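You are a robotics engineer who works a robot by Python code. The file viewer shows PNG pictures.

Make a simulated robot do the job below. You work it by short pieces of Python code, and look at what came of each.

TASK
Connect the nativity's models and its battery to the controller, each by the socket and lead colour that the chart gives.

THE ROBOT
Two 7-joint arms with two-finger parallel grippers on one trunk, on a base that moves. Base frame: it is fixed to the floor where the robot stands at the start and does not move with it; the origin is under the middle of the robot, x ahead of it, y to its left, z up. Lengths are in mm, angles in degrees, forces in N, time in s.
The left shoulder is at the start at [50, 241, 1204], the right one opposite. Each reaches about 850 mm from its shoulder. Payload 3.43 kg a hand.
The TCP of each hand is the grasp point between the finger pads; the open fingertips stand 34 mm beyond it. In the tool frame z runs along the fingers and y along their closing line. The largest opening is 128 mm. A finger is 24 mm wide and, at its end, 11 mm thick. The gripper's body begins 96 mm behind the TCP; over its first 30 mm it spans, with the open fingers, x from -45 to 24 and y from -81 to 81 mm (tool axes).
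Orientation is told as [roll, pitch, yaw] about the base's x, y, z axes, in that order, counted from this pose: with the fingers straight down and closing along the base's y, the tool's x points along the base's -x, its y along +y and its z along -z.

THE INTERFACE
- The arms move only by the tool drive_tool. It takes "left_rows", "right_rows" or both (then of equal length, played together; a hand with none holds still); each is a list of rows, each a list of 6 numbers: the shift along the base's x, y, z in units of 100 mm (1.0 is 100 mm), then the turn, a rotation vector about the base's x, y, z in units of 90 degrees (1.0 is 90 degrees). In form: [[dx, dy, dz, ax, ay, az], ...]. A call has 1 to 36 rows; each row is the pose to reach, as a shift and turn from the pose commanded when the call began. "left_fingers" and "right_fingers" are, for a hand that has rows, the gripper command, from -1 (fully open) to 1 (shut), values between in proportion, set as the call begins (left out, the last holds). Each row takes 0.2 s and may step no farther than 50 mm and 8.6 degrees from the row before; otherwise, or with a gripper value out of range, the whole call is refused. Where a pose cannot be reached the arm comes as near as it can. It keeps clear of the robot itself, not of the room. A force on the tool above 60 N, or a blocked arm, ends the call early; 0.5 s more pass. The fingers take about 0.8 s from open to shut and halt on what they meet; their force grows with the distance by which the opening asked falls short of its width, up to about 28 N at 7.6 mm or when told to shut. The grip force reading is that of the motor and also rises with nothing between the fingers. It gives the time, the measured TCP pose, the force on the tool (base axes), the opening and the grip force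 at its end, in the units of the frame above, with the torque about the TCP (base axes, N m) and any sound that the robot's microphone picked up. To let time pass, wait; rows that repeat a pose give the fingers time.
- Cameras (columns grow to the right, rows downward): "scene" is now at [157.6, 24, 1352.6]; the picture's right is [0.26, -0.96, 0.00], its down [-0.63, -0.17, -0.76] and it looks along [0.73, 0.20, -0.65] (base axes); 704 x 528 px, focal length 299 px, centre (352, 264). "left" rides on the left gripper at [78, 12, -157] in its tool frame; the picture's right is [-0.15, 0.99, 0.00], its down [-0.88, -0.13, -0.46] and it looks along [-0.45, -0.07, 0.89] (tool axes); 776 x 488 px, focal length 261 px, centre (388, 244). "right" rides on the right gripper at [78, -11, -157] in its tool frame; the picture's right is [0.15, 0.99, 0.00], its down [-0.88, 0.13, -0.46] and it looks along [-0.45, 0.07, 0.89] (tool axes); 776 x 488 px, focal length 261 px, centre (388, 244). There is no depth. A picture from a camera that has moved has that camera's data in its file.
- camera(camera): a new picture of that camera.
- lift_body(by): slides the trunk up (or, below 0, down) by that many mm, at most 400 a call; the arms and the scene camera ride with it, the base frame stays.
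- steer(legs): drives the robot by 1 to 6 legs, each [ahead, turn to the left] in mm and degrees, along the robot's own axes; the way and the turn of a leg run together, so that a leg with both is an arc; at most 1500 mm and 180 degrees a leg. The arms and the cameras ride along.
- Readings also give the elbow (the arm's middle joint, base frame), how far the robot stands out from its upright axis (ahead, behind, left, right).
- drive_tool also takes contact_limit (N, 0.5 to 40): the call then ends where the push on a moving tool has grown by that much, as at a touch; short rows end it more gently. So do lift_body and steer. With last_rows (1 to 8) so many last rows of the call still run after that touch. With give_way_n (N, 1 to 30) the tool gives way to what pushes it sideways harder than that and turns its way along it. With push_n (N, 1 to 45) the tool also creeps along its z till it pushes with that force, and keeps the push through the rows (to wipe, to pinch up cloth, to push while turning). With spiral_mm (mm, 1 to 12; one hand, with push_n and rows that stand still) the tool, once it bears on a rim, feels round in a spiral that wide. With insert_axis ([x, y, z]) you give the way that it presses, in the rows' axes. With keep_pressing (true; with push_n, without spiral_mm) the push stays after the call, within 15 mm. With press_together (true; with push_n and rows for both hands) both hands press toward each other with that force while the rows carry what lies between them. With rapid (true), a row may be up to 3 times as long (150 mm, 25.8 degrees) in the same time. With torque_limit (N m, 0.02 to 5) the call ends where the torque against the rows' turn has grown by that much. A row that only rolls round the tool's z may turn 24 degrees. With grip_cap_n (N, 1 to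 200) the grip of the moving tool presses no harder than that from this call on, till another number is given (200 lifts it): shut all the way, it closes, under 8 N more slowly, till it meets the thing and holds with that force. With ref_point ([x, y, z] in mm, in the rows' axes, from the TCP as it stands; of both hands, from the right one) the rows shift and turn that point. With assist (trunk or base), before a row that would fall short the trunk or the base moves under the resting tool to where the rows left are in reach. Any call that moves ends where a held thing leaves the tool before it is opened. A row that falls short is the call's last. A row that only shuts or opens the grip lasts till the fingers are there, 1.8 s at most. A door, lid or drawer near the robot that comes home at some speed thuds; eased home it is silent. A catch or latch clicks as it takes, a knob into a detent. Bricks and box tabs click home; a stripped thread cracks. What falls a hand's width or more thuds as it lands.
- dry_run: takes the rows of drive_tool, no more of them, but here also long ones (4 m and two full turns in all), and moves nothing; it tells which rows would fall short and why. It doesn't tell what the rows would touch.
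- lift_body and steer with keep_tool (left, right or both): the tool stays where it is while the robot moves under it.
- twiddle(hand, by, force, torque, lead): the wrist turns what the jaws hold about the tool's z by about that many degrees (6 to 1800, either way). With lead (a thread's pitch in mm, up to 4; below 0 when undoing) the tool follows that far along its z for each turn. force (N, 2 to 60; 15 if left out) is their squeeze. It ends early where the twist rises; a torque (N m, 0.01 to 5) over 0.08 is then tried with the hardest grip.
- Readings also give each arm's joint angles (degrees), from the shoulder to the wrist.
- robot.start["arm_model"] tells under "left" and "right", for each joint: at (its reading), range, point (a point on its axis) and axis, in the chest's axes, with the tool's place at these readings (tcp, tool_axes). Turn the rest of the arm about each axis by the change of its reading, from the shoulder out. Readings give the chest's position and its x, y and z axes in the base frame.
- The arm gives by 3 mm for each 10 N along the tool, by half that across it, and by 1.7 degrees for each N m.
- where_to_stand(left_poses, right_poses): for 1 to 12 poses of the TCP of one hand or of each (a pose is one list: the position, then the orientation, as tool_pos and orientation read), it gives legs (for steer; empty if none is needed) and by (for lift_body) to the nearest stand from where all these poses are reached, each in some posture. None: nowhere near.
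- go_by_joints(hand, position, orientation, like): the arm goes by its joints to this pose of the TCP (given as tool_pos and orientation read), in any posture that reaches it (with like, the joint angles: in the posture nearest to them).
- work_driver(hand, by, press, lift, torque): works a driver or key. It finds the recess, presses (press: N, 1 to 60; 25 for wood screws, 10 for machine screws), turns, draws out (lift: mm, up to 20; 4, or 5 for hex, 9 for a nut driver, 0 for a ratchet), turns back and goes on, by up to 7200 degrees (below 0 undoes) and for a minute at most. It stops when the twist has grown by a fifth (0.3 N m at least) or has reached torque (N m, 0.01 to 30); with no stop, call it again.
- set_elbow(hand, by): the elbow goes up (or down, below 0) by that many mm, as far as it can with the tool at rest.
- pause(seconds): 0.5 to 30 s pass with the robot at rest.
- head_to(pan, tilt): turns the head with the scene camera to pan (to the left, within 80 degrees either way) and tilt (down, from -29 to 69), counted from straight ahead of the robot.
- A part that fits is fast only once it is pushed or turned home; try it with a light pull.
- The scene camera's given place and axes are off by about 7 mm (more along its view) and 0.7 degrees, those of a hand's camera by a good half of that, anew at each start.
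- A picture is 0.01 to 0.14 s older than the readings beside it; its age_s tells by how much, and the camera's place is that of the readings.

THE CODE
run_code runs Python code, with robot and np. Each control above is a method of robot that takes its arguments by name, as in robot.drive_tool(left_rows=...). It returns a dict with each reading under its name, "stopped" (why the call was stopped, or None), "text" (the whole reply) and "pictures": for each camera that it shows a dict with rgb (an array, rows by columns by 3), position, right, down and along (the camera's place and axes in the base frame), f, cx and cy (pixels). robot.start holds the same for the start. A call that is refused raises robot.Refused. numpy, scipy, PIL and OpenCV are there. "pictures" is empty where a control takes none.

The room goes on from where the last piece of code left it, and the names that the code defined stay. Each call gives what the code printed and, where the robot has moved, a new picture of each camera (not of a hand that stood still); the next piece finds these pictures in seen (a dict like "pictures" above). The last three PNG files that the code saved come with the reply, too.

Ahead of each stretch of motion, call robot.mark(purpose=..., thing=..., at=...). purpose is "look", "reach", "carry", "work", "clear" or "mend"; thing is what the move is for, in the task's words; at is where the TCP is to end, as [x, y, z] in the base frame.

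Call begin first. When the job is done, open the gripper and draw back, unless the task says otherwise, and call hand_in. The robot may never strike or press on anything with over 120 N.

Request:
begin()

```text
The code runs in /workdir/runs/start0.
time: 0.0
left_tool_pos: [365.3, 245.7, 1213.1]
left_orientation: [0.1, 0.0, 0.2]
left_ft_force: [0.8, 0.6, 1.0]
left_moment: [0.0, -0.01, -0.01]
left_opening: 127.9
left_gripper_force: 0.1
left_joint angles: [-26.5, 132.6, 56.5, 105.9, 132.1, -97.2, 48.7]
left_elbow: [163.0, 459.0, 1395.9]
right_tool_pos: [440.0, -17.7, 1130.1]
right_orientation: [-0.1, -0.1, 0.0]
right_ft_force: [-0.5, 0.2, -0.4]
right_moment: [-0.01, -0.01, 0.03]
right_opening: 128.2
right_gripper_force: 0.1
right_joint angles: [105.3, 13.1, -80.3, 84.7, 104.1, -104.1, 74.7]
right_elbow: [343.2, -293.8, 1291.4]
trunk travel left (down, up): [-375.0, 26.0]
robot x, y, heading: [-3.1, 2.4, -0.0]
stands out: [485.0, 280.0, 531.0, 354.0]
chest position: [-0.5, -0.5, 1204.6]
chest axes: [[1.0, 0.0, 0.0], [0.0, 1.0, 0.0], [0.0, 0.0, 1.0]]
head pan, tilt: [15.3, 40.6]
at 0 s; pictures: scene, right, left
```

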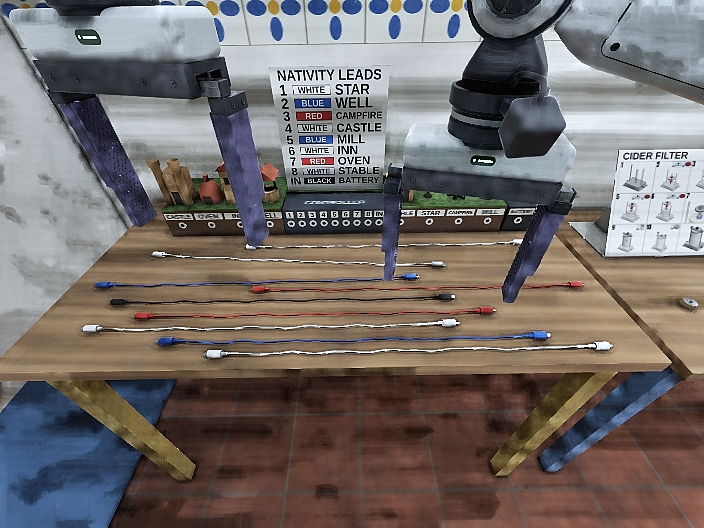

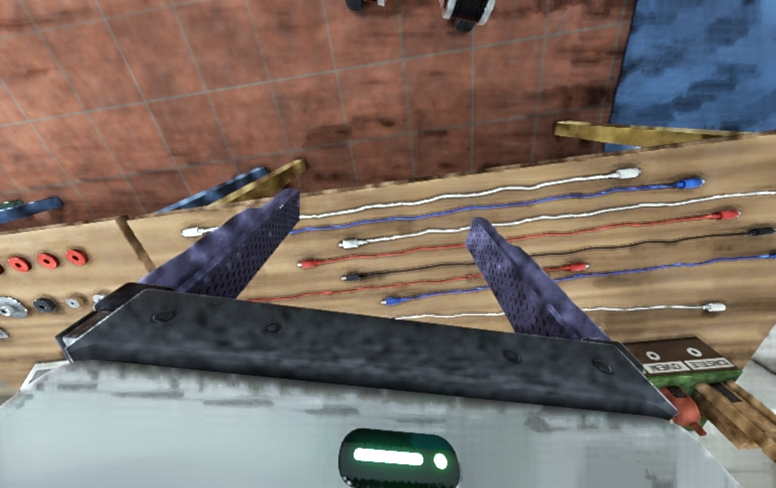

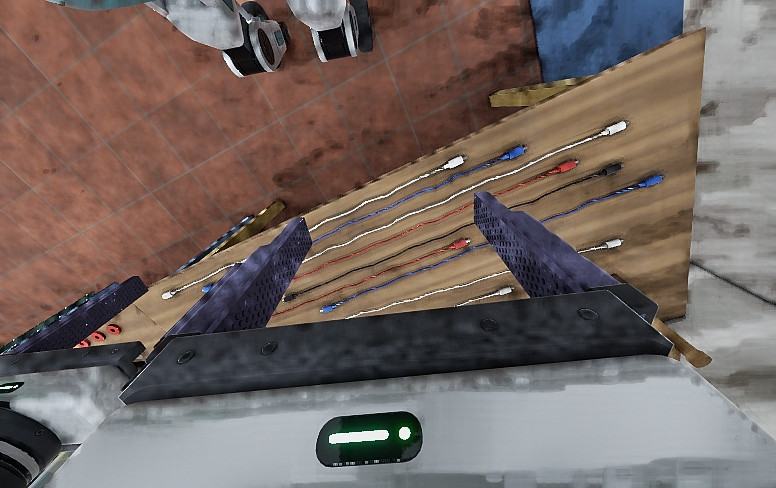

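```python
import os, json
from PIL import Image
print(os.getcwd())
print(robot.start.keys())
print(robot.start['text'])
print(robot.start['arm_model'])
for k,p in robot.start['pictures'].items():
    print(k,{a:(b if a!='rgb' else b.shape) for a,b in p.items()})
def crop(p,box,s,name):
    im=Image.fromarray(p['rgb'] if isinstance(p,dict) else p).crop(box)
    im=im.resize((int(im.width*s),int(im.height*s)),Image.LANCZOS); im.save(name); return im
P0=robot.start['pictures']
crop(P0['scene'],(140,50,560,260),3.5,'a.png')
crop(P0['scene'],(60,220,640,380),2.6,'b.png')
```

```text
/workdir/runs/start0
dict_keys(['stopped', 'text', 'time', 'left_tool_pos', 'left_orientation', 'left_ft_force', 'left_moment', 'left_opening', 'left_gripper_force', 'left_joint angles', 'left_elbow', 'right_tool_pos', 'right_orientation', 'right_ft_force', 'right_moment', 'right_opening', 'right_gripper_force', 'right_joint angles', 'right_elbow', 'trunk travel left (down, up)', 'robot x, y, heading', 'stands out', 'chest position', 'chest axes', 'head pan, tilt', 'pictures', 'arm_model'])
time: 0.0
left_tool_pos: [365.3, 245.7, 1213.1]
left_orientation: [0.1, 0.0, 0.2]
left_ft_force: [0.8, 0.6, 1.0]
left_moment: [0.0, -0.01, -0.01]
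left_opening: 127.9
left_gripper_force: 0.1
left_joint angles: [-26.5, 132.6, 56.5, 105.9, 132.1, -97.2, 48.7]
left_elbow: [163.0, 459.0, 1395.9]
right_tool_pos: [440.0, -17.7, 1130.1]
right_orientation: [-0.1, -0.1, 0.0]
right_ft_force: [-0.5, 0.2, -0.4]
right_moment: [-0.01, -0.01, 0.03]
right_opening: 128.2
right_gripper_force: 0.1
right_joint angles: [105.3, 13.1, -80.3, 84.7, 104.1, -104.1, 74.7]
right_elbow: [343.2, -293.8, 1291.4]
trunk travel left (down, up): [-375.0, 26.0]
robot x, y, heading: [-3.1, 2.4, -0.0]
stands out: [485.0, 280.0, 531.0, 354.0]
chest position: [-0.5, -0.5, 1204.6]
chest axes: [[1.0, 0.0, 0.0], [0.0, 1.0, 0.0], [0.0, 0.0, 1.0]]
head pan, tilt: [15.3, 40.6]
{'left': {'at': [-26.49, 132.55, 56.52, 105.91, 132.11, -97.21, 48.71], 'range': [[-66.0, 170.0], [-23.0, 147.0], [-147.0, 147.0], [2.0, 144.0], [-164.0, 164.0], [-115.0, 115.0], [-172.0, 172.0]], 'point': [[50.0, 176.7, 0.0], [50.0, 241.1, 0.0], [78.1, 309.7, 56.3], [158.9, 458.2, 193.7], [231.8, 397.9, 219.1], [365.6, 246.0, 244.9], [365.6, 246.0, 189.9]], 'axis': [[0.0, -1.0, 0.0], [0.895, 0.0, -0.446], [-0.3016, -0.7367, -0.6053], [0.5653, 0.373, -0.7357], [-0.6557, 0.7444, -0.1264], [-0.7504, -0.661, -0.0003], [-0.0008, 0.0004, 1.0]], 'slides': [False, False, False, False, False, False, False], 'tcp': [365.8, 245.9, 8.9], 'tool_axes': [[-1.0, -0.0015, -0.0008], [-0.0015, 1.0, -0.0004], [0.0008, -0.0004, -1.0]]}, 'right': {'at': [105.3, 13.08, -80.35, 84.71, 104.07, -104.12, 74.66], 'range': [[-66.0, 170.0], [-23.0, 147.0], [-147.0, 147.0], [2.0, 144.0], [-164.0, 164.0], [-115.0, 115.0], [-172.0, 172.0]], 'point': [[50.0, -176.8, 0.0], [50.0, -241.2, 0.0], [137.4, -262.2, 23.9], [344.7, -292.1, 84.1], [387.7, -208.6, 112.2], [440.1, -17.8, 161.8], [440.1, -17.8, 106.8]], 'axis': [[0.0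, -1.0, 0.0], [0.2639, 0.0, -0.9645], [0.9395, -0.2264, 0.2571], [-0.2968, -0.1633, 0.9409], [0.2569, 0.9353, 0.2434], [0.9643, -0.2649, -0.0002], [-0.0003, -0.0005, -1.0]], 'slides': [False, False, False, False, False, False, False], 'tcp': [440.1, -17.9, -74.2], 'tool_axes': [[-1.0, 0.0003, 0.0003], [0.0003, 1.0, -0.0005], [-0.0003, -0.0005, -1.0]]}}
scene {'position': array([ 157.6,   24. , 1352.6]), 'right': array([ 0.2643, -0.9645,  0.    ]), 'down': array([-0.627 , -0.1718, -0.7598]), 'along': array([ 0.7328,  0.2008, -0.6501]), 'f': 298.9, 'cx': 352.0, 'cy': 264.0, 'age_s': 0.015, 'rgb': (528, 704, 3)}
right {'position': array([ 362.4,  -29.9, 1285.9]), 'right': array([-0.1454,  0.9894, -0.0012]), 'down': array([0.881 , 0.13  , 0.4549]), 'along': array([ 0.4502,  0.0651, -0.8905]), 'f': 260.9, 'cx': 388.0, 'cy': 244.0, 'age_s': 0.043, 'rgb': (488, 776, 3)}
left {'position': array([ 288.2,  257.3, 1369.2]), 'right': array([ 0.1442,  0.9895, -0.    ]), 'down': array([ 0.8798, -0.1282,  0.4577]), 'along': array([ 0.4529, -0.066 , -0.8891]), 'f': 260.9, 'cx': 388.0, 'cy': 244.0, 'age_s': 0.046, 'rgb': (488, 776, 3)}
at 0 s; pictures: a.png, b.png
```

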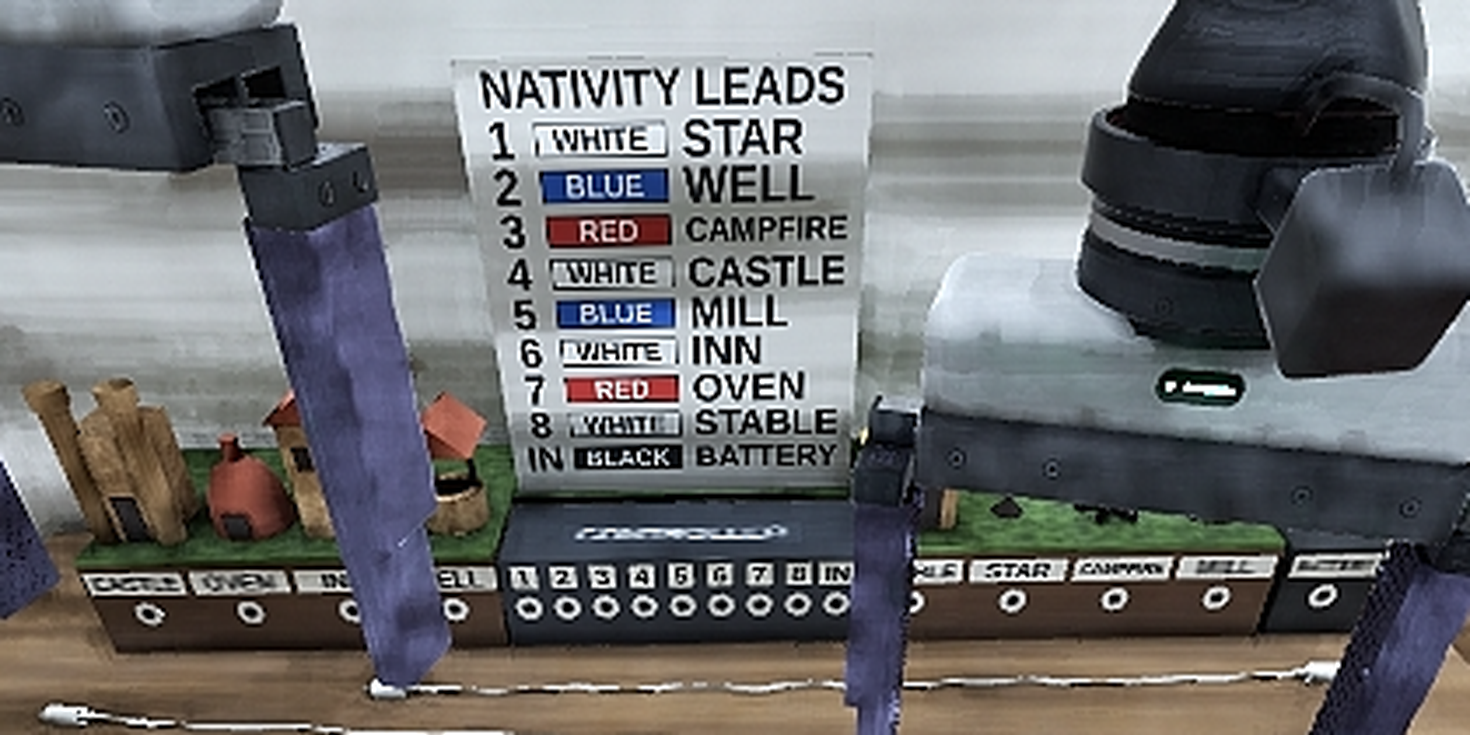

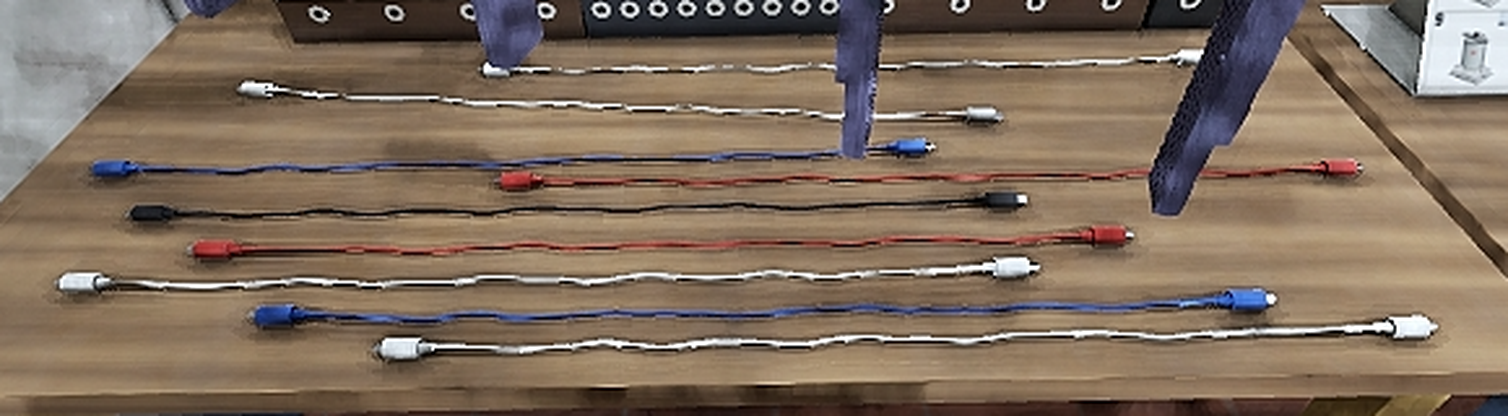

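```python
from PIL import ImageDraw
def cropg(p,box,s,name,step=10):
    rgb=p['rgb'] if isinstance(p,dict) else p
    im=Image.fromarray(rgb).crop(box)
    im=im.resize((int(im.width*s),int(im.height*s)),Image.BICUBIC)
    d=ImageDraw.Draw(im)
    x0,y0,x1,y1=box
    for x in range((x0//step+1)*step,x1,step):
        X=(x-x0+0.5)*s; d.line([X,0,X,6],fill=(255,255,0)); 
        if x%(2*step)==0: d.text((X-8,7),str(x),fill=(255,255,0))
    for y in range((y0//step+1)*step,y1,step):
        Y=(y-y0+0.5)*s; d.line([0,Y,6,Y],fill=(255,255,0)); d.text((8,Y-5),str(y),fill=(255,255,0))
    im.save(name); return im
cropg(P0['left'],(420,100,700,310),5,'a.png')
cropg(P0['right'],(540,150,776,420),5,'b.png')
cropg(P0['right'],(160,190,440,340),5,'c.png')
```

```text
at 0 s; pictures: a.png, b.png, c.png
```

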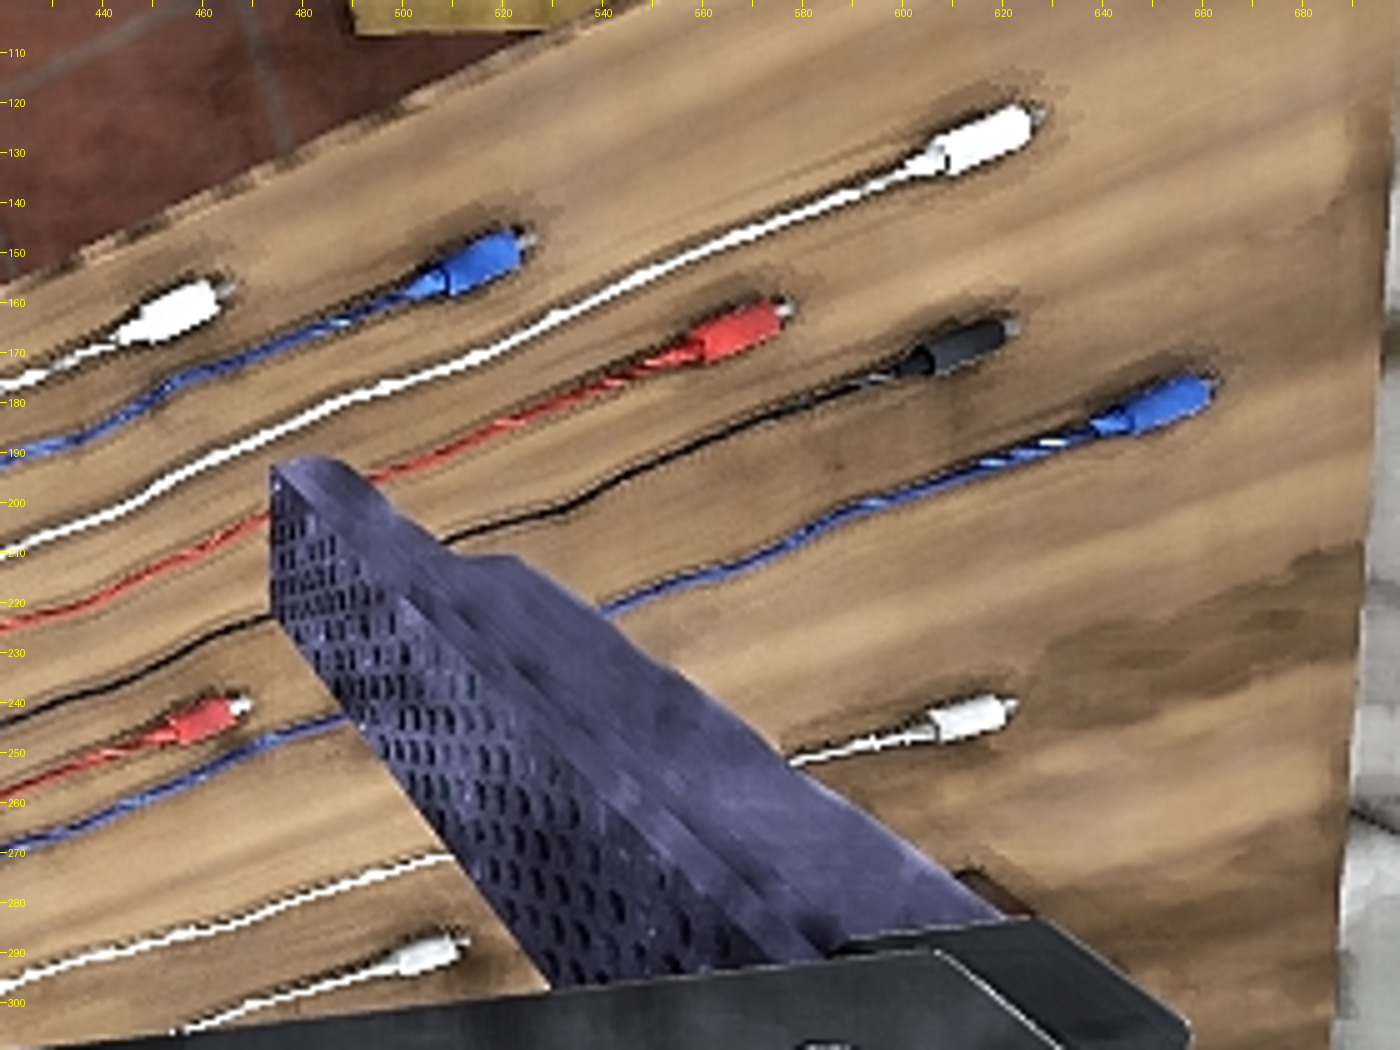

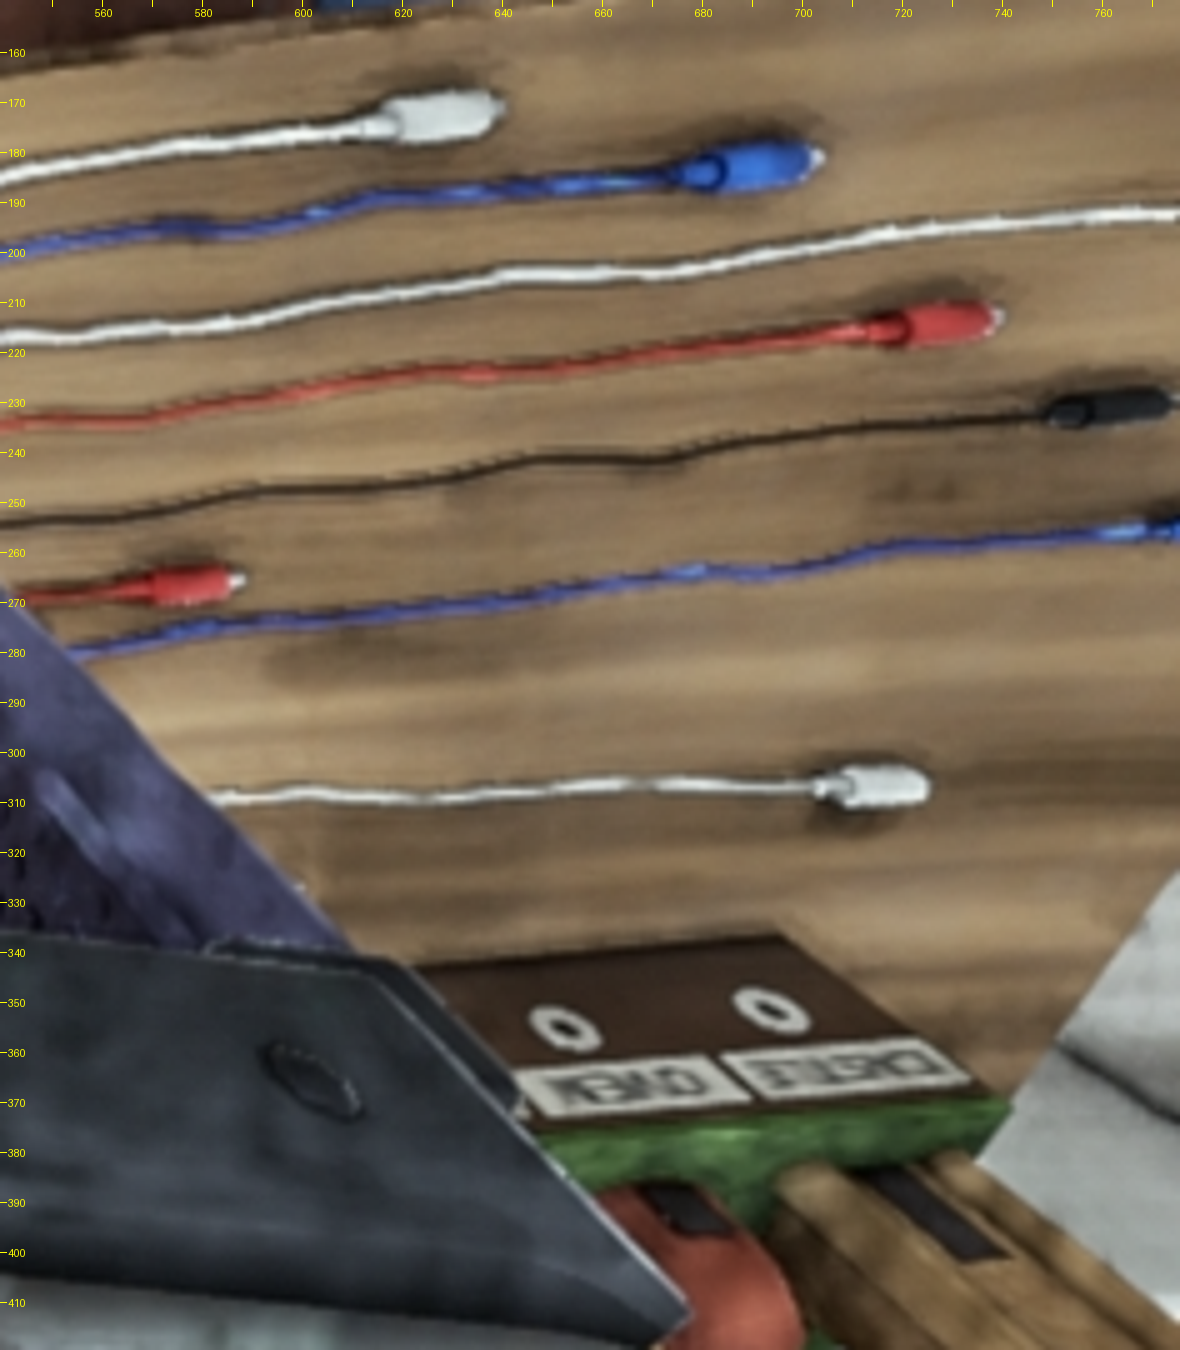

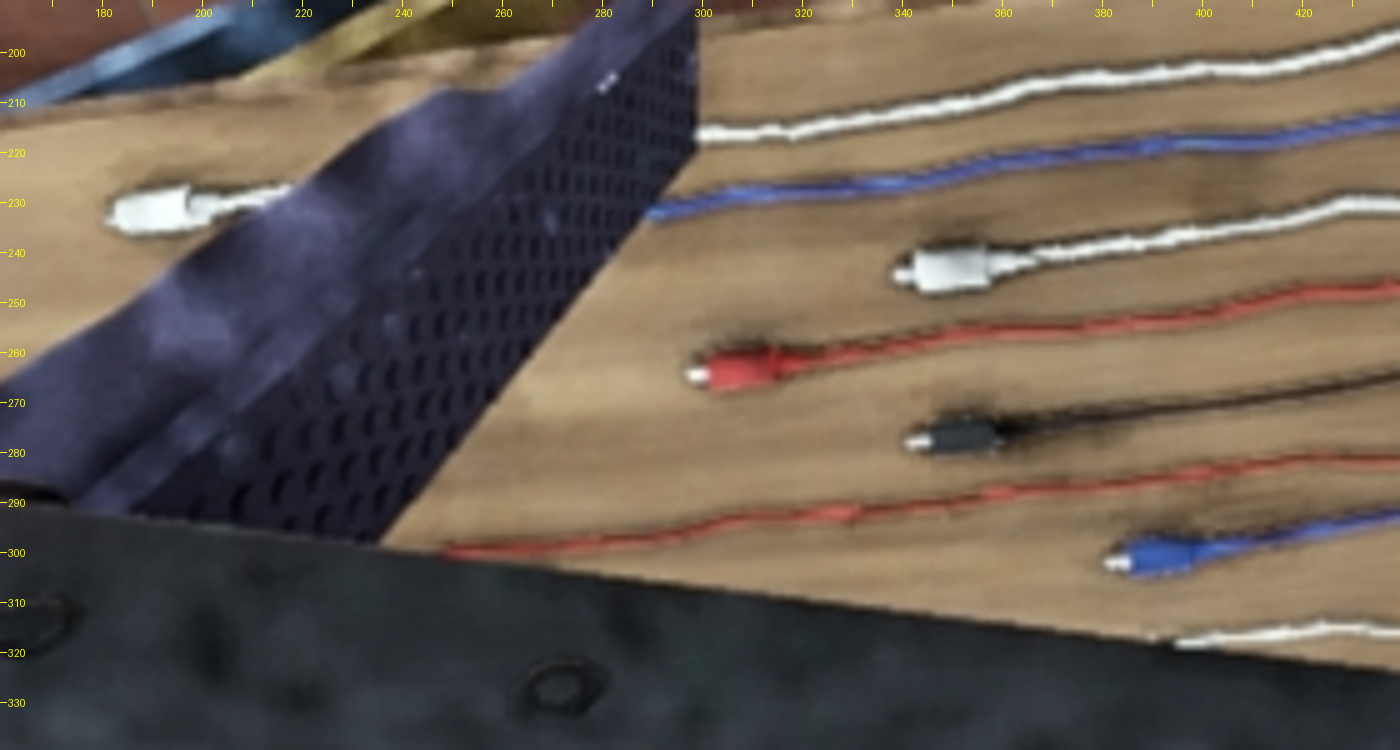

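```python
cropg(P0['scene'],(70,190,290,370),6,'a.png')
cropg(P0['scene'],(390,190,630,370),6,'b.png')
cropg(P0['scene'],(270,185,400,245),11,'c.png')
```

```text
at 0 s; pictures: a.png, b.png, c.png
```

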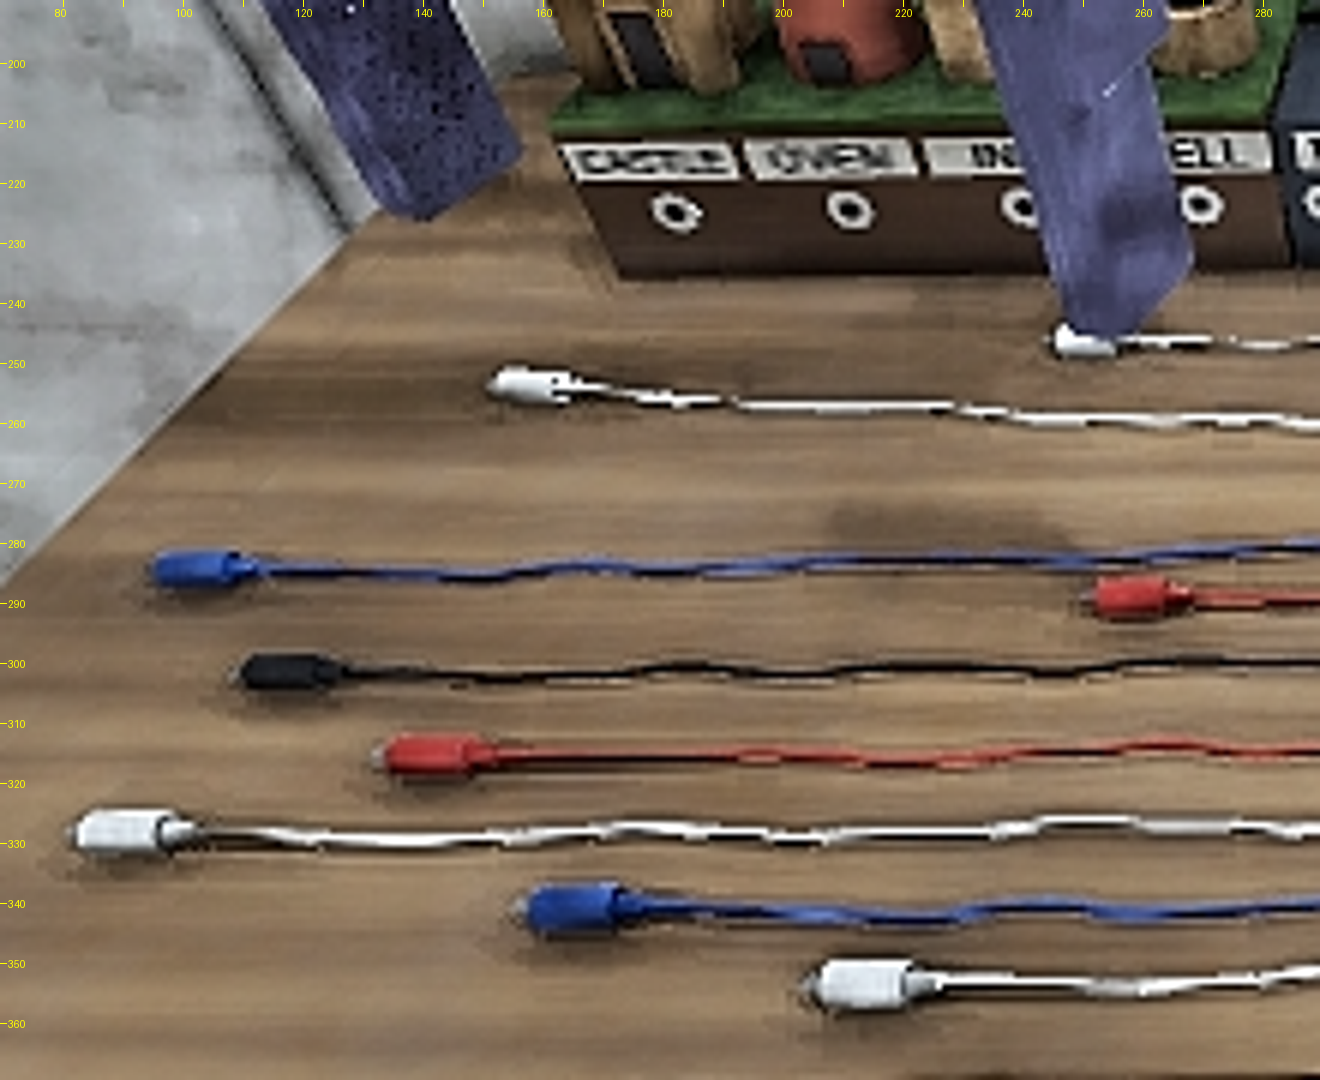

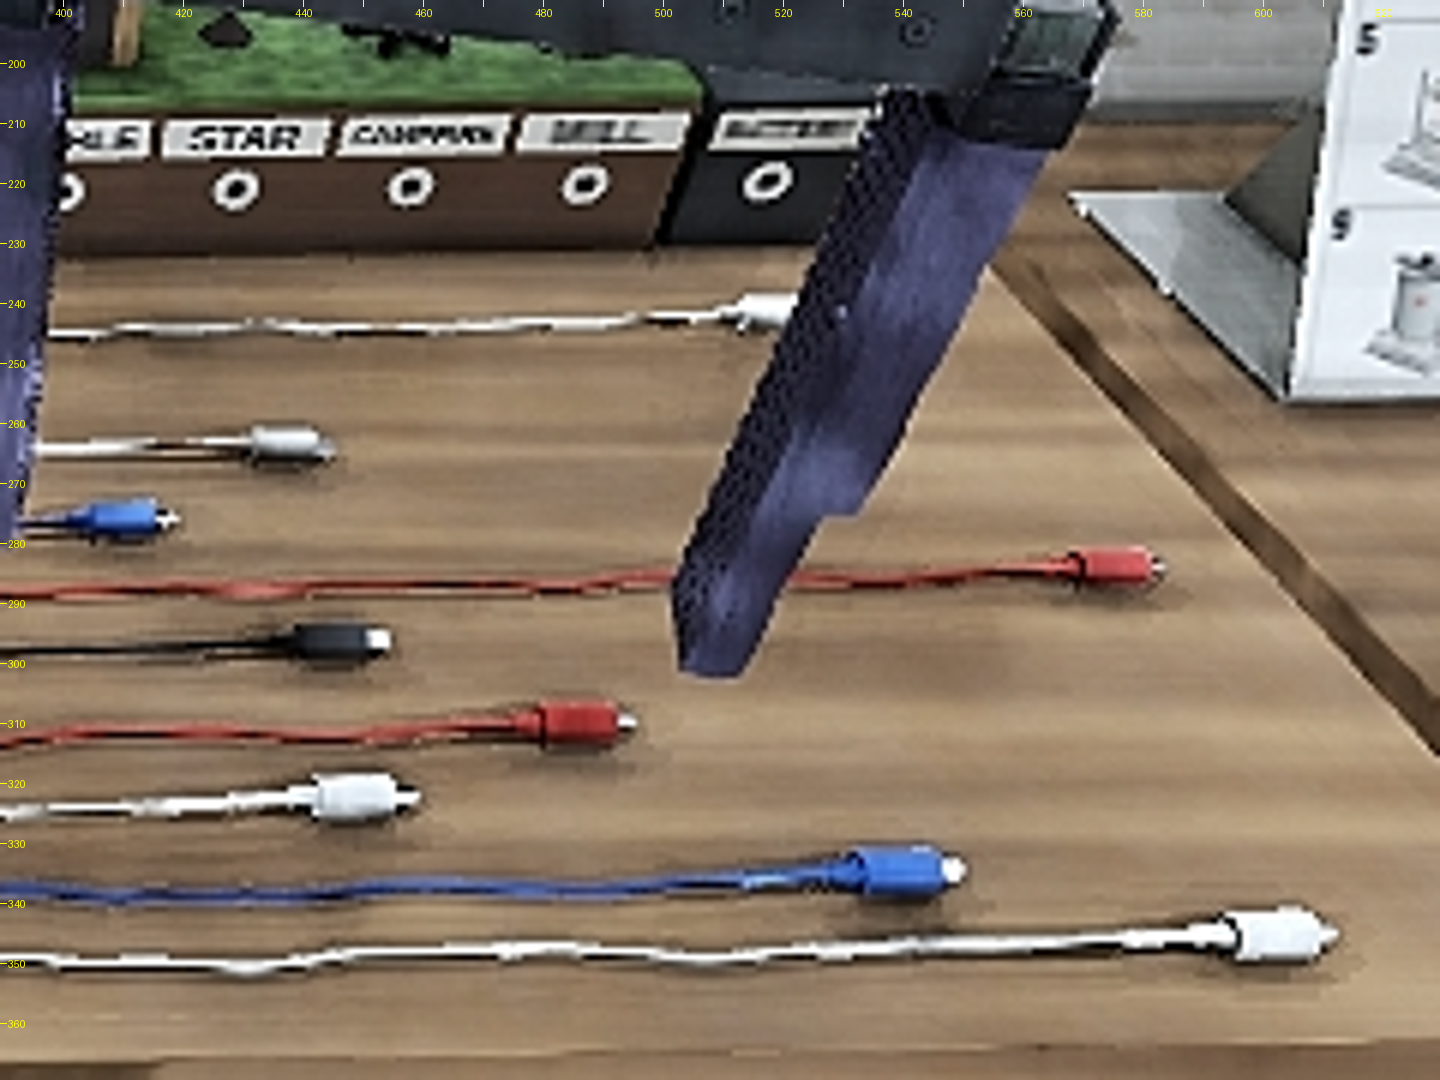

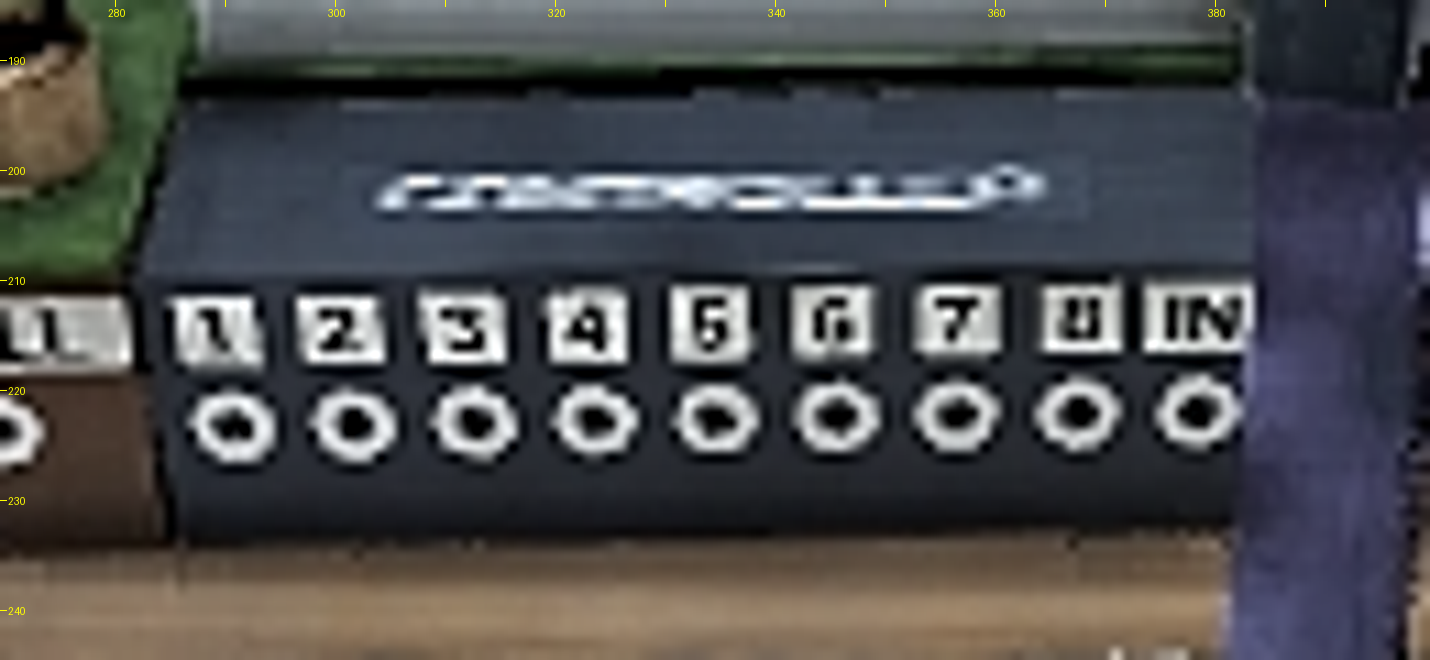

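```python
def ray(p,u,v):
    d=p['along']+p['right']*(u+0.5-p['cx'])/p['f']+p['down']*(v+0.5-p['cy'])/p['f']
    return np.array(p['position'],float), d/np.linalg.norm(d)
def proj(p,X):
    d=np.asarray(X,float)-p['position']
    z=d@p['along']
    return np.stack([p['cx']+p['f']*(d@p['right'])/z-0.5, p['cy']+p['f']*(d@p['down'])/z-0.5],-1)
def tri(obs):
    A=np.zeros((3,3));b=np.zeros(3)
    for p,(u,v) in obs:
        o,d=ray(p,u,v);M=np.eye(3)-np.outer(d,d);A+=M;b+=M@o
    X=np.linalg.solve(A,b)
    return X,[np.round(proj(p,X)-np.array(uv),1) for p,uv in obs]
def onz(p,u,v,z):
    o,d=ray(p,u,v);return o+d*(z-o[2])/d[2]
S,L,R=P0['scene'],P0['left'],P0['right']
def A_(x,y): return (70+x/6-.5,190+y/6-.5)
def B_(x,y): return (390+x/6-.5,190+y/6-.5)
def La(x,y): return (420+x/5-.5,100+y/5-.5)
def Rb(x,y): return (540+x/5-.5,150+y/5-.5)
def Rc(x,y): return (160+x/5-.5,190+y/5-.5)
obs0={
'w1L':[(S,A_(862,984)),(L,La(178,310)),(R,Rb(443,116))],
'b2L':[(S,A_(572,908)),(L,La(480,262)),(R,Rb(760,165))],
'w3L':[(S,A_(123,832)),(L,La(983,140))],
'r4L':[(S,A_(430,755)),(L,La(738,330)),(R,Rb(945,323))],
'k5L':[(S,A_(284,672)),(L,La(962,347)),(R,Rb(1120,406))],
'r6L':[(S,A_(1135,597)),(L,La(202,720)),(R,Rb(192,584))],
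'b7L':[(S,A_(196,568)),(L,La(1167,404))],
'w8L':[(S,A_(533,385)),(L,La(968,718)),(R,Rb(883,787))],
'w9L':[(S,A_(1088,342)),(L,La(426,955))],
'w1R':[(S,B_(1277,935)),(R,Rc(152,211))],
'w3R':[(S,B_(355,797)),(R,Rc(950,270))],
'r4R':[(S,B_(578,723)),(R,Rc(742,371))],
'k5R':[(S,B_(332,641)),(R,Rc(964,436))],
'b7R':[(S,B_(122,517)),(R,Rc(1160,556))],
'castle':[(S,A_(677,212)),(R,Rb(771,1011))],
'oven':[(S,A_(850,210)),(R,Rb(565,1028))],
}
for k,o in obs0.items():
    X,r=tri(o);print(k,X.round(1),r)
```

```text
w1L [396.5 369.9 851.4] [array([-3.4, -0.1]), array([-1.6,  0.9]), array([-2.3,  0.4])]
b2L [396.  482.1 851.4] [array([-4.4, -0.3]), array([-2.4,  1.4]), array([-3.1,  0.2])]
w3L [386.4 674.1 831.8] [array([-4.5,  1.3]), array([-3.6,  3.7])]
r4L [436.7 580.6 852.3] [array([-5.4, -0.8]), array([-3.4,  1.9]), array([-3.7, -0.4])]
k5L [456.2 667.7 851.1] [array([-5.6, -1.1]), array([-4.1,  2. ]), array([-3.9, -0.6])]
r6L [579.3 376.1 847. ] [array([-3.4, -0.5]), array([-1.7,  0.8]), array([-2.6, -0.4])]
b7L [507.6 785.6 818.9] [array([-4.4,  1.1]), array([-4.2,  3.6])]
w8L [629.8 712.8 847.2] [array([-5.2, -1.4]), array([-4. ,  1.8]), array([-3.8, -1.6])]
w9L [760.  502.3 810.9] [array([-0.8,  0.8]), array([-0.5,  1.2])]
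w1R [ 603.8 -349.8  863.7] [array([ 0.2, -0. ]), array([ 0.1, -0. ])]
w3R [591.5 -67.9 853.5] [array([0.2, 0.1]), array([0.2, 0.1])]
r4R [ 646.3 -144.2  854.7] [array([0.1, 0. ]), array([0., 0.])]
k5R [662.9 -56.7 856.1] [array([ 0., -0.]), array([-0., -0.])]
b7R [708.6  28.5 858.5] [array([-0.1, -0.1]), array([-0.2, -0.1])]
castle [709.3 661.5 900.7] [array([-0.6, -1.9]), array([-2.2, -2.6])]
oven [734.3 588.1 898.2] [array([-0.5, -1.7]), array([-1.8, -2.3])]
at 0 s; pictures: none, as the robot has not moved
```

```python
from scipy.optimize import least_squares
from scipy.spatial.transform import Rotation as Rot
def corr(p,c):
    M=np.stack([p['right'],p['down'],p['along']],1)
    U,_,Vt=np.linalg.svd(M);M=U@Vt
    q=dict(p);q['position']=p['position']+M@c[:3]
    M2=M@Rot.from_rotvec(np.radians(c[3:6])).as_matrix()
    q['right'],q['down'],q['along']=M2.T
    if len(c)>6: q['f']=p['f']*(1+c[6]/100)
    return q
names=list(obs0)
def cid(p): return 0 if p is S else (1 if p is L else 2)
def res(x,usef):
    cs=x[:21].reshape(3,7).copy(); 
    if not usef: cs[:,6]=0
    cams=[corr(p,c) for p,c in zip((S,L,R),cs)]
    r=[]
    for i,k in enumerate(names):
        X=np.array([x[23+2*i],x[24+2*i],x[22] if k in('castle','oven') else x[21]])
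        for p,uv in obs0[k]: r+=list((proj(cams[cid(p)],X)-uv)/0.4)
    cs=x[:21].reshape(3,7)
    r+=list(cs[0]/[4,4,7,.5,.5,.5,1])+list(cs[1]/[2.5,2.5,4,.3,.3,.3,1])+list(cs[2]/[2.5,2.5,4,.3,.3,.3,1])
    return np.array(r)
x0=np.r_[np.zeros(21),850,900,np.concatenate([tri(obs0[k])[0][:2] for k in names])]
for usef in (0,1):
    s=least_squares(res,x0,args=(usef,));print(s.cost,s.x[:21].reshape(3,7).round(2),s.x[21:23])
    print({k:s.x[23+2*i:25+2*i].round(0) for i,k in enumerate(names)})
    print((s.fun[:-21]*.4).round(1))
```

```text
13.428770315775749 [[ 4.98 -0.71 -7.47  0.1  -0.82  0.29 -0.  ]
 [-0.1  -0.01 -1.06  0.04 -0.37  0.34 -0.  ]
 [ 2.04 -0.07  3.33 -0.05  0.04 -0.19 -0.  ]] [853.14262145 883.40434791]
{'w1L': array([395., 371.]), 'b2L': array([394., 483.]), 'w3L': array([379., 660.]), 'r4L': array([435., 583.]), 'k5L': array([454., 670.]), 'r6L': array([575., 375.]), 'b7L': array([491., 755.]), 'w8L': array([626., 710.]), 'w9L': array([721., 479.]), 'w1R': array([ 611., -353.]), 'w3R': array([591., -65.]), 'r4R': array([ 647., -141.]), 'k5R': array([665., -54.]), 'b7R': array([713.,  33.]), 'castle': array([728., 700.]), 'oven': array([751., 619.])}
[ 0.3 -0.1  0.2 -0.   0.1 -0.2  0.3 -0.1 -0.  -0.1  0.2 -0.   0.3 -0.1
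  0.1 -0.2 -0.3  0.   0.1  0.  -0.3 -0.   0.2 -0.1 -0.1 -0.2  0.1  0.1
 -0.6  0.   0.   0.2 -0.4 -0.1 -0.3 -0.1 -0.2  0.1 -0.5  0.  -0.2  0.4
 -0.1 -0.2 -0.1 -0.2 -0.1 -0.1  0.   0.1  0.   0.   0.3 -0.1  0.2 -0.1
 -0.  -0.1 -0.  -0.1  0.1  0.2  0.1  0.1  0.   0.4  0.1  0.3 -0.   0.2
 -0.   0.1  0.1  0.2  0.1  0.1]
10.688306972667808 [[ 3.52 -1.11 -0.33  0.06 -0.7   0.26 -1.41]
 [ 0.27 -0.2  -1.46  0.02 -0.27  0.32  0.09]
 [ 0.95 -0.42  1.67 -0.13  0.05 -0.2   0.26]] [850.62692268 879.05815679]
{'w1L': array([395., 372.]), 'b2L': array([395., 486.]), 'w3L': array([379., 664.]), 'r4L': array([436., 586.]), 'k5L': array([455., 673.]), 'r6L': array([576., 377.]), 'b7L': array([491., 759.]), 'w8L': array([627., 715.]), 'w9L': array([723., 482.]), 'w1R': array([ 613., -357.]), 'w3R': array([593., -66.]), 'r4R': array([ 649., -143.]), 'k5R': array([667., -55.]), 'b7R': array([716.,  32.]), 'castle': array([733., 708.]), 'oven': array([756., 626.])}
[ 0.3  0.   0.2 -0.1  0.  -0.1  0.3 -0.  -0.  -0.1  0.2  0.1  0.1 -0.1
  0.1 -0.1 -0.3  0.   0.1  0.  -0.3 -0.   0.2 -0.1 -0.  -0.2  0.1  0.1
 -0.5 -0.  -0.   0.2 -0.3 -0.2 -0.2 -0.1 -0.1  0.1 -0.2 -0.  -0.1  0.4
  0.1 -0.3 -0.  -0.2 -0.  -0.1 -0.   0.1 -0.   0.   0.3 -0.1  0.3 -0.1
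 -0.1 -0.2 -0.1 -0.1  0.   0.1  0.   0.1 -0.   0.4  0.   0.3 -0.   0.2
 -0.   0.1  0.1  0.2  0.1  0.1]
at 0 s; pictures: none, as the robot has not moved
```

```python
s=least_squares(res,x0,args=(0,)); cs0=s.x[:21].reshape(3,7)[:,:6]
Sc=corr(S,cs0[0]);Lc=corr(L,cs0[1]);Rcc=corr(R,cs0[2])
def C_(x,y): return (270+x/11-.5,185+y/11-.5)
sock_px={'CASTLE':A_(677,212),'OVEN':A_(850,210),'INN':A_(1025,207),'WELL':A_(1199,205),
'1':C_(234,427),'2':C_(354,426),'3':C_(475,423),'4':C_(595,421),'5':C_(716,419),'6':C_(837,417),'7':C_(957,415),'8':C_(1077,413),'IN':C_(1198,411),
'STABLE':B_(61,191),'STAR':B_(236,189),'CAMPFIRE':B_(411,187),'MILL':B_(585,185),'BATTERY':B_(768,182)}
SK={k:onz(Sc,*v,884) for k,v in sock_px.items()}
pts=np.array(list(SK.values()))
m=np.polyfit(pts[:,1],pts[:,0],1);th=-np.degrees(np.arctan(m[0]));print('yaw',th)
def toT(X,th=th):
    c,s_=np.cos(np.radians(th)),np.sin(np.radians(th));return np.array([c*X[0]+s_*X[1],-s_*X[0]+c*X[1],X[2]])
for k,v in SK.items():print(k,v.round(0),toT(v).round(0))
plug_px={'w1L':A_(862,984),'b2L':A_(572,908),'w3L':A_(123,832),'r4L':A_(430,755),'k5L':A_(284,672),'r6L':A_(1135,597),'b7L':A_(196,568),'w8L':A_(533,385),'w9L':A_(1088,342),
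'w1R':B_(1277,935),'b2R':B_(898,871),'w3R':B_(355,797),'r4R':B_(578,723),'k5R':B_(332,641),'r6R':B_(1115,566),'b7R':B_(122,517),'w8R':B_(285,444),'w9R':B_(772,312)}
PL={k:onz(Sc,*v,853) for k,v in plug_px.items()}
for k in sorted(PL,key=lambda k:k[1:]):print(k,PL[k].round(0),toT(PL[k]).round(0))
for nm,uv in {'edgeL':(0,373),'edgeR':(668,363),'cornerL':A_(620,278),'cornerR':B_(655,243),'left edge':A_(0,585),'left edge2':A_(380,210),'right edge':B_(990,265),'right edge2':B_(1440,755),'cider':B_(1285,400)}.items():
    print(nm,toT(onz(Sc,*uv,845)).round(0))
# top-down rectified
import cv2
def rect(p,z,xr,yr,res=1.0,th=th):
    xs=np.arange(xr[1],xr[0],-res);ys=np.arange(yr[1],yr[0],-res)
    Y,X=np.meshgrid(ys,xs);c,s_=np.cos(np.radians(th)),np.sin(np.radians(th))
    W=np.stack([c*X-s_*Y,s_*X+c*Y,np.full_like(X,z)],-1)
    uv=proj(p,W).astype(np.float32)
    return cv2.remap(p['rgb'],uv[...,0],uv[...,1],cv2.INTER_CUBIC)
Image.fromarray(rect(Sc,850,(380,1000),(-700,750))).save('a.png')
```

```text
yaw 16.212277201831586
CASTLE [728. 700. 884.] [895. 469. 884.]
OVEN [751. 619. 884.] [894. 384. 884.]
INN [775. 537. 884.] [894. 299. 884.]
WELL [798. 455. 884.] [894. 214. 884.]
1 [816. 395. 884.] [894. 152. 884.]
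2 [824. 364. 884.] [893. 120. 884.]
3 [834. 334. 884.] [894.  88. 884.]
4 [843. 303. 884.] [894.  56. 884.]
5 [852. 273. 884.] [894.  24. 884.]
6 [861. 242. 884.] [894.  -8. 884.]
7 [870. 211. 884.] [894. -40. 884.]
8 [879. 181. 884.] [894. -72. 884.]
IN [888. 150. 884.] [ 894. -104.  884.]
STABLE [906.  91. 884.] [ 895. -166.  884.]
STAR [929.   9. 884.] [ 895. -251.  884.]
CAMPFIRE [952. -73. 884.] [ 894. -336.  884.]
MILL [ 975. -154.  884.] [ 893. -420.  884.]
BATTERY [1000. -239.  884.] [ 894. -509.  884.]
w1L [395. 371. 853.] [483. 246. 853.]
w1R [ 611. -354.  853.] [ 488. -510.  853.]
b2L [394. 484. 853.] [513. 355. 853.]
b2R [ 607. -241.  853.] [ 515. -400.  853.]
w3L [379. 661. 853.] [548. 529. 853.]
w3R [591. -64. 853.] [ 550. -227.  853.]
r4L [436. 583. 853.] [581. 438. 853.]
r4R [ 647. -141.  853.] [ 582. -316.  853.]
k5L [454. 670. 853.] [623. 517. 853.]
k5R [666. -53. 853.] [ 624. -237.  853.]
r6L [575. 373. 853.] [657. 198. 853.]
r6R [ 787. -350.  853.] [ 658. -556.  853.]
b7L [491. 754. 853.] [681. 587. 853.]
b7R [715.  33. 853.] [ 695. -168.  853.]
w8L [626. 709. 853.] [799. 506. 853.]
w8R [779. -29. 853.] [ 740. -245.  853.]
w9L [721. 479. 853.] [826. 259. 853.]
w9R [ 935. -243.  853.] [ 830. -494.  853.]
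edgeL [452. 640. 845.]
edgeR [ 453. -615.  845.]
cornerL [895. 513. 845.]
cornerR [ 900. -468.  845.]
left edge [681. 672. 845.]
left edge2 [962. 670. 845.]
right edge [ 876. -624.  845.]
right edge2 [ 568. -624.  845.]
cider [ 769. -699.  845.]
at 0 s; pictures: a.png
```

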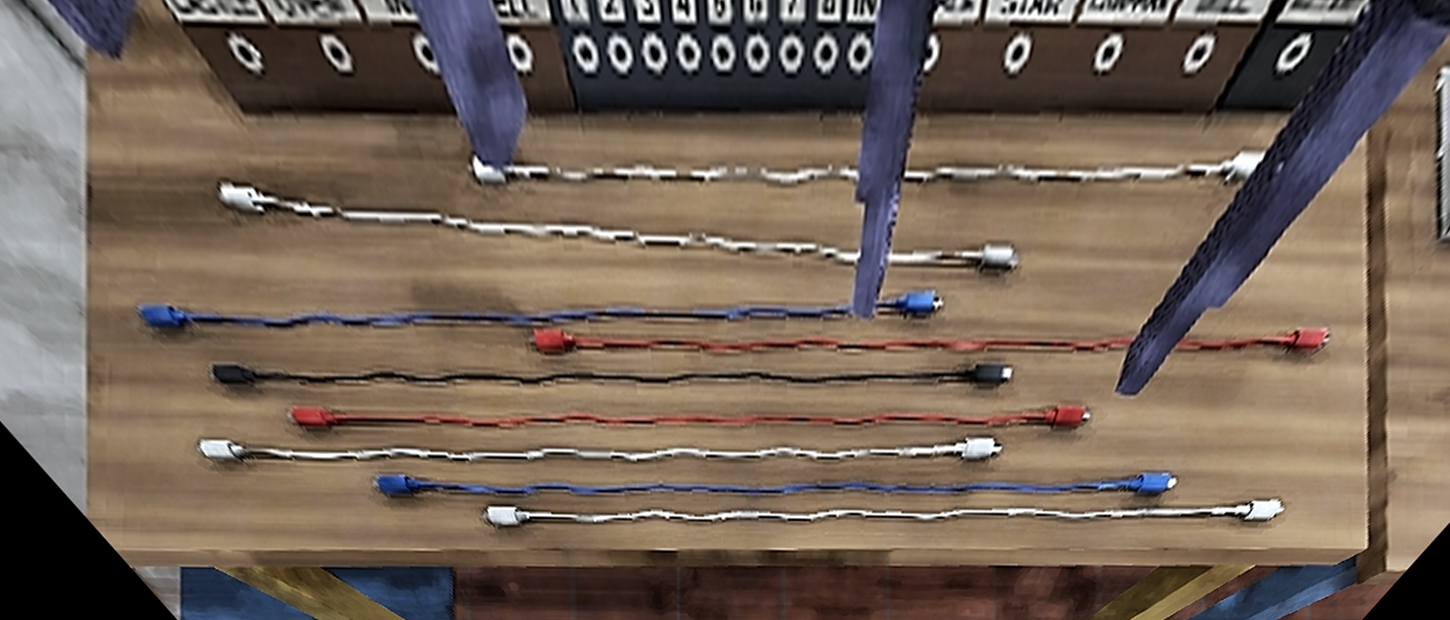

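```python
cropg(L,(130,0,420,110),5,'a.png')
cropg(R,(300,0,540,70),5,'b.png')
for uv in [(250,75),(275,68),(335,62),(365,50),(200,35),(160,18)]:
    print(uv,onz(Lc,*uv,100).round(0),onz(Lc,*uv,50).round(0))
for uv in [(470,28),(355,10)]:
    print(uv,onz(Rcc,*uv,100).round(0),onz(Rcc,*uv,50).round(0))
print('table feet', [toT(onz(Sc,*uv,0)).round(0) for uv in [(185,478),(502,474),(548,470)]])
def onX(p,u,v,X):
    o,d=ray(p,u,v);o=toT(o);d=toT(d);return o+d*(X-o[0])/d[0]
print('base top',onX(Sc,*A_(555,135),895).round(0),onX(Sc,*C_(700,275),895).round(0))
for nm,uv in {'castle foot':A_(720,92),'oven foot':A_(830,87),'well foot':A_(1210,78),'inn foot':A_(970,80),'stable foot':B_(125,65),'chart foot':C_(700,60),'ctrl back':C_(700,92)}.items():
    print(nm,toT(onz(Sc,*uv,920)).round(0))
cropg(S,(135,130,300,240),8,'c.png')
```

```text
(250, 75) [  76. -287.  100.] [  68. -308.   50.]
(275, 68) [  69. -176.  100.] [  60. -193.   50.]
(335, 62) [ 87.  70. 100.] [79. 63. 50.]
(365, 50) [ 66. 197. 100.] [ 58. 195.  50.]
(200, 35) [ -78. -428.  100.] [ -93. -455.   50.]
(160, 18) [-150. -553.  100.] [-167. -585.   50.]
(470, 28) [ 62. 223. 100.] [ 49. 234.  50.]
(355, 10) [  73. -189.  100.] [  61. -195.   50.]
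table feet [array([496., 626.,   0.]), array([ 495., -585.,    0.]), array([ 506., -766.,    0.])]
base top [895. 510. 927.] [895.  26. 927.]
castle foot [947. 456. 920.]
oven foot [950. 403. 920.]
well foot [954. 214. 920.]
inn foot [955. 334. 920.]
stable foot [ 954. -202.  920.]
chart foot [1029.   31.  920.]
ctrl back [1009.   31.  920.]
at 0 s; pictures: a.png, b.png, c.png
```

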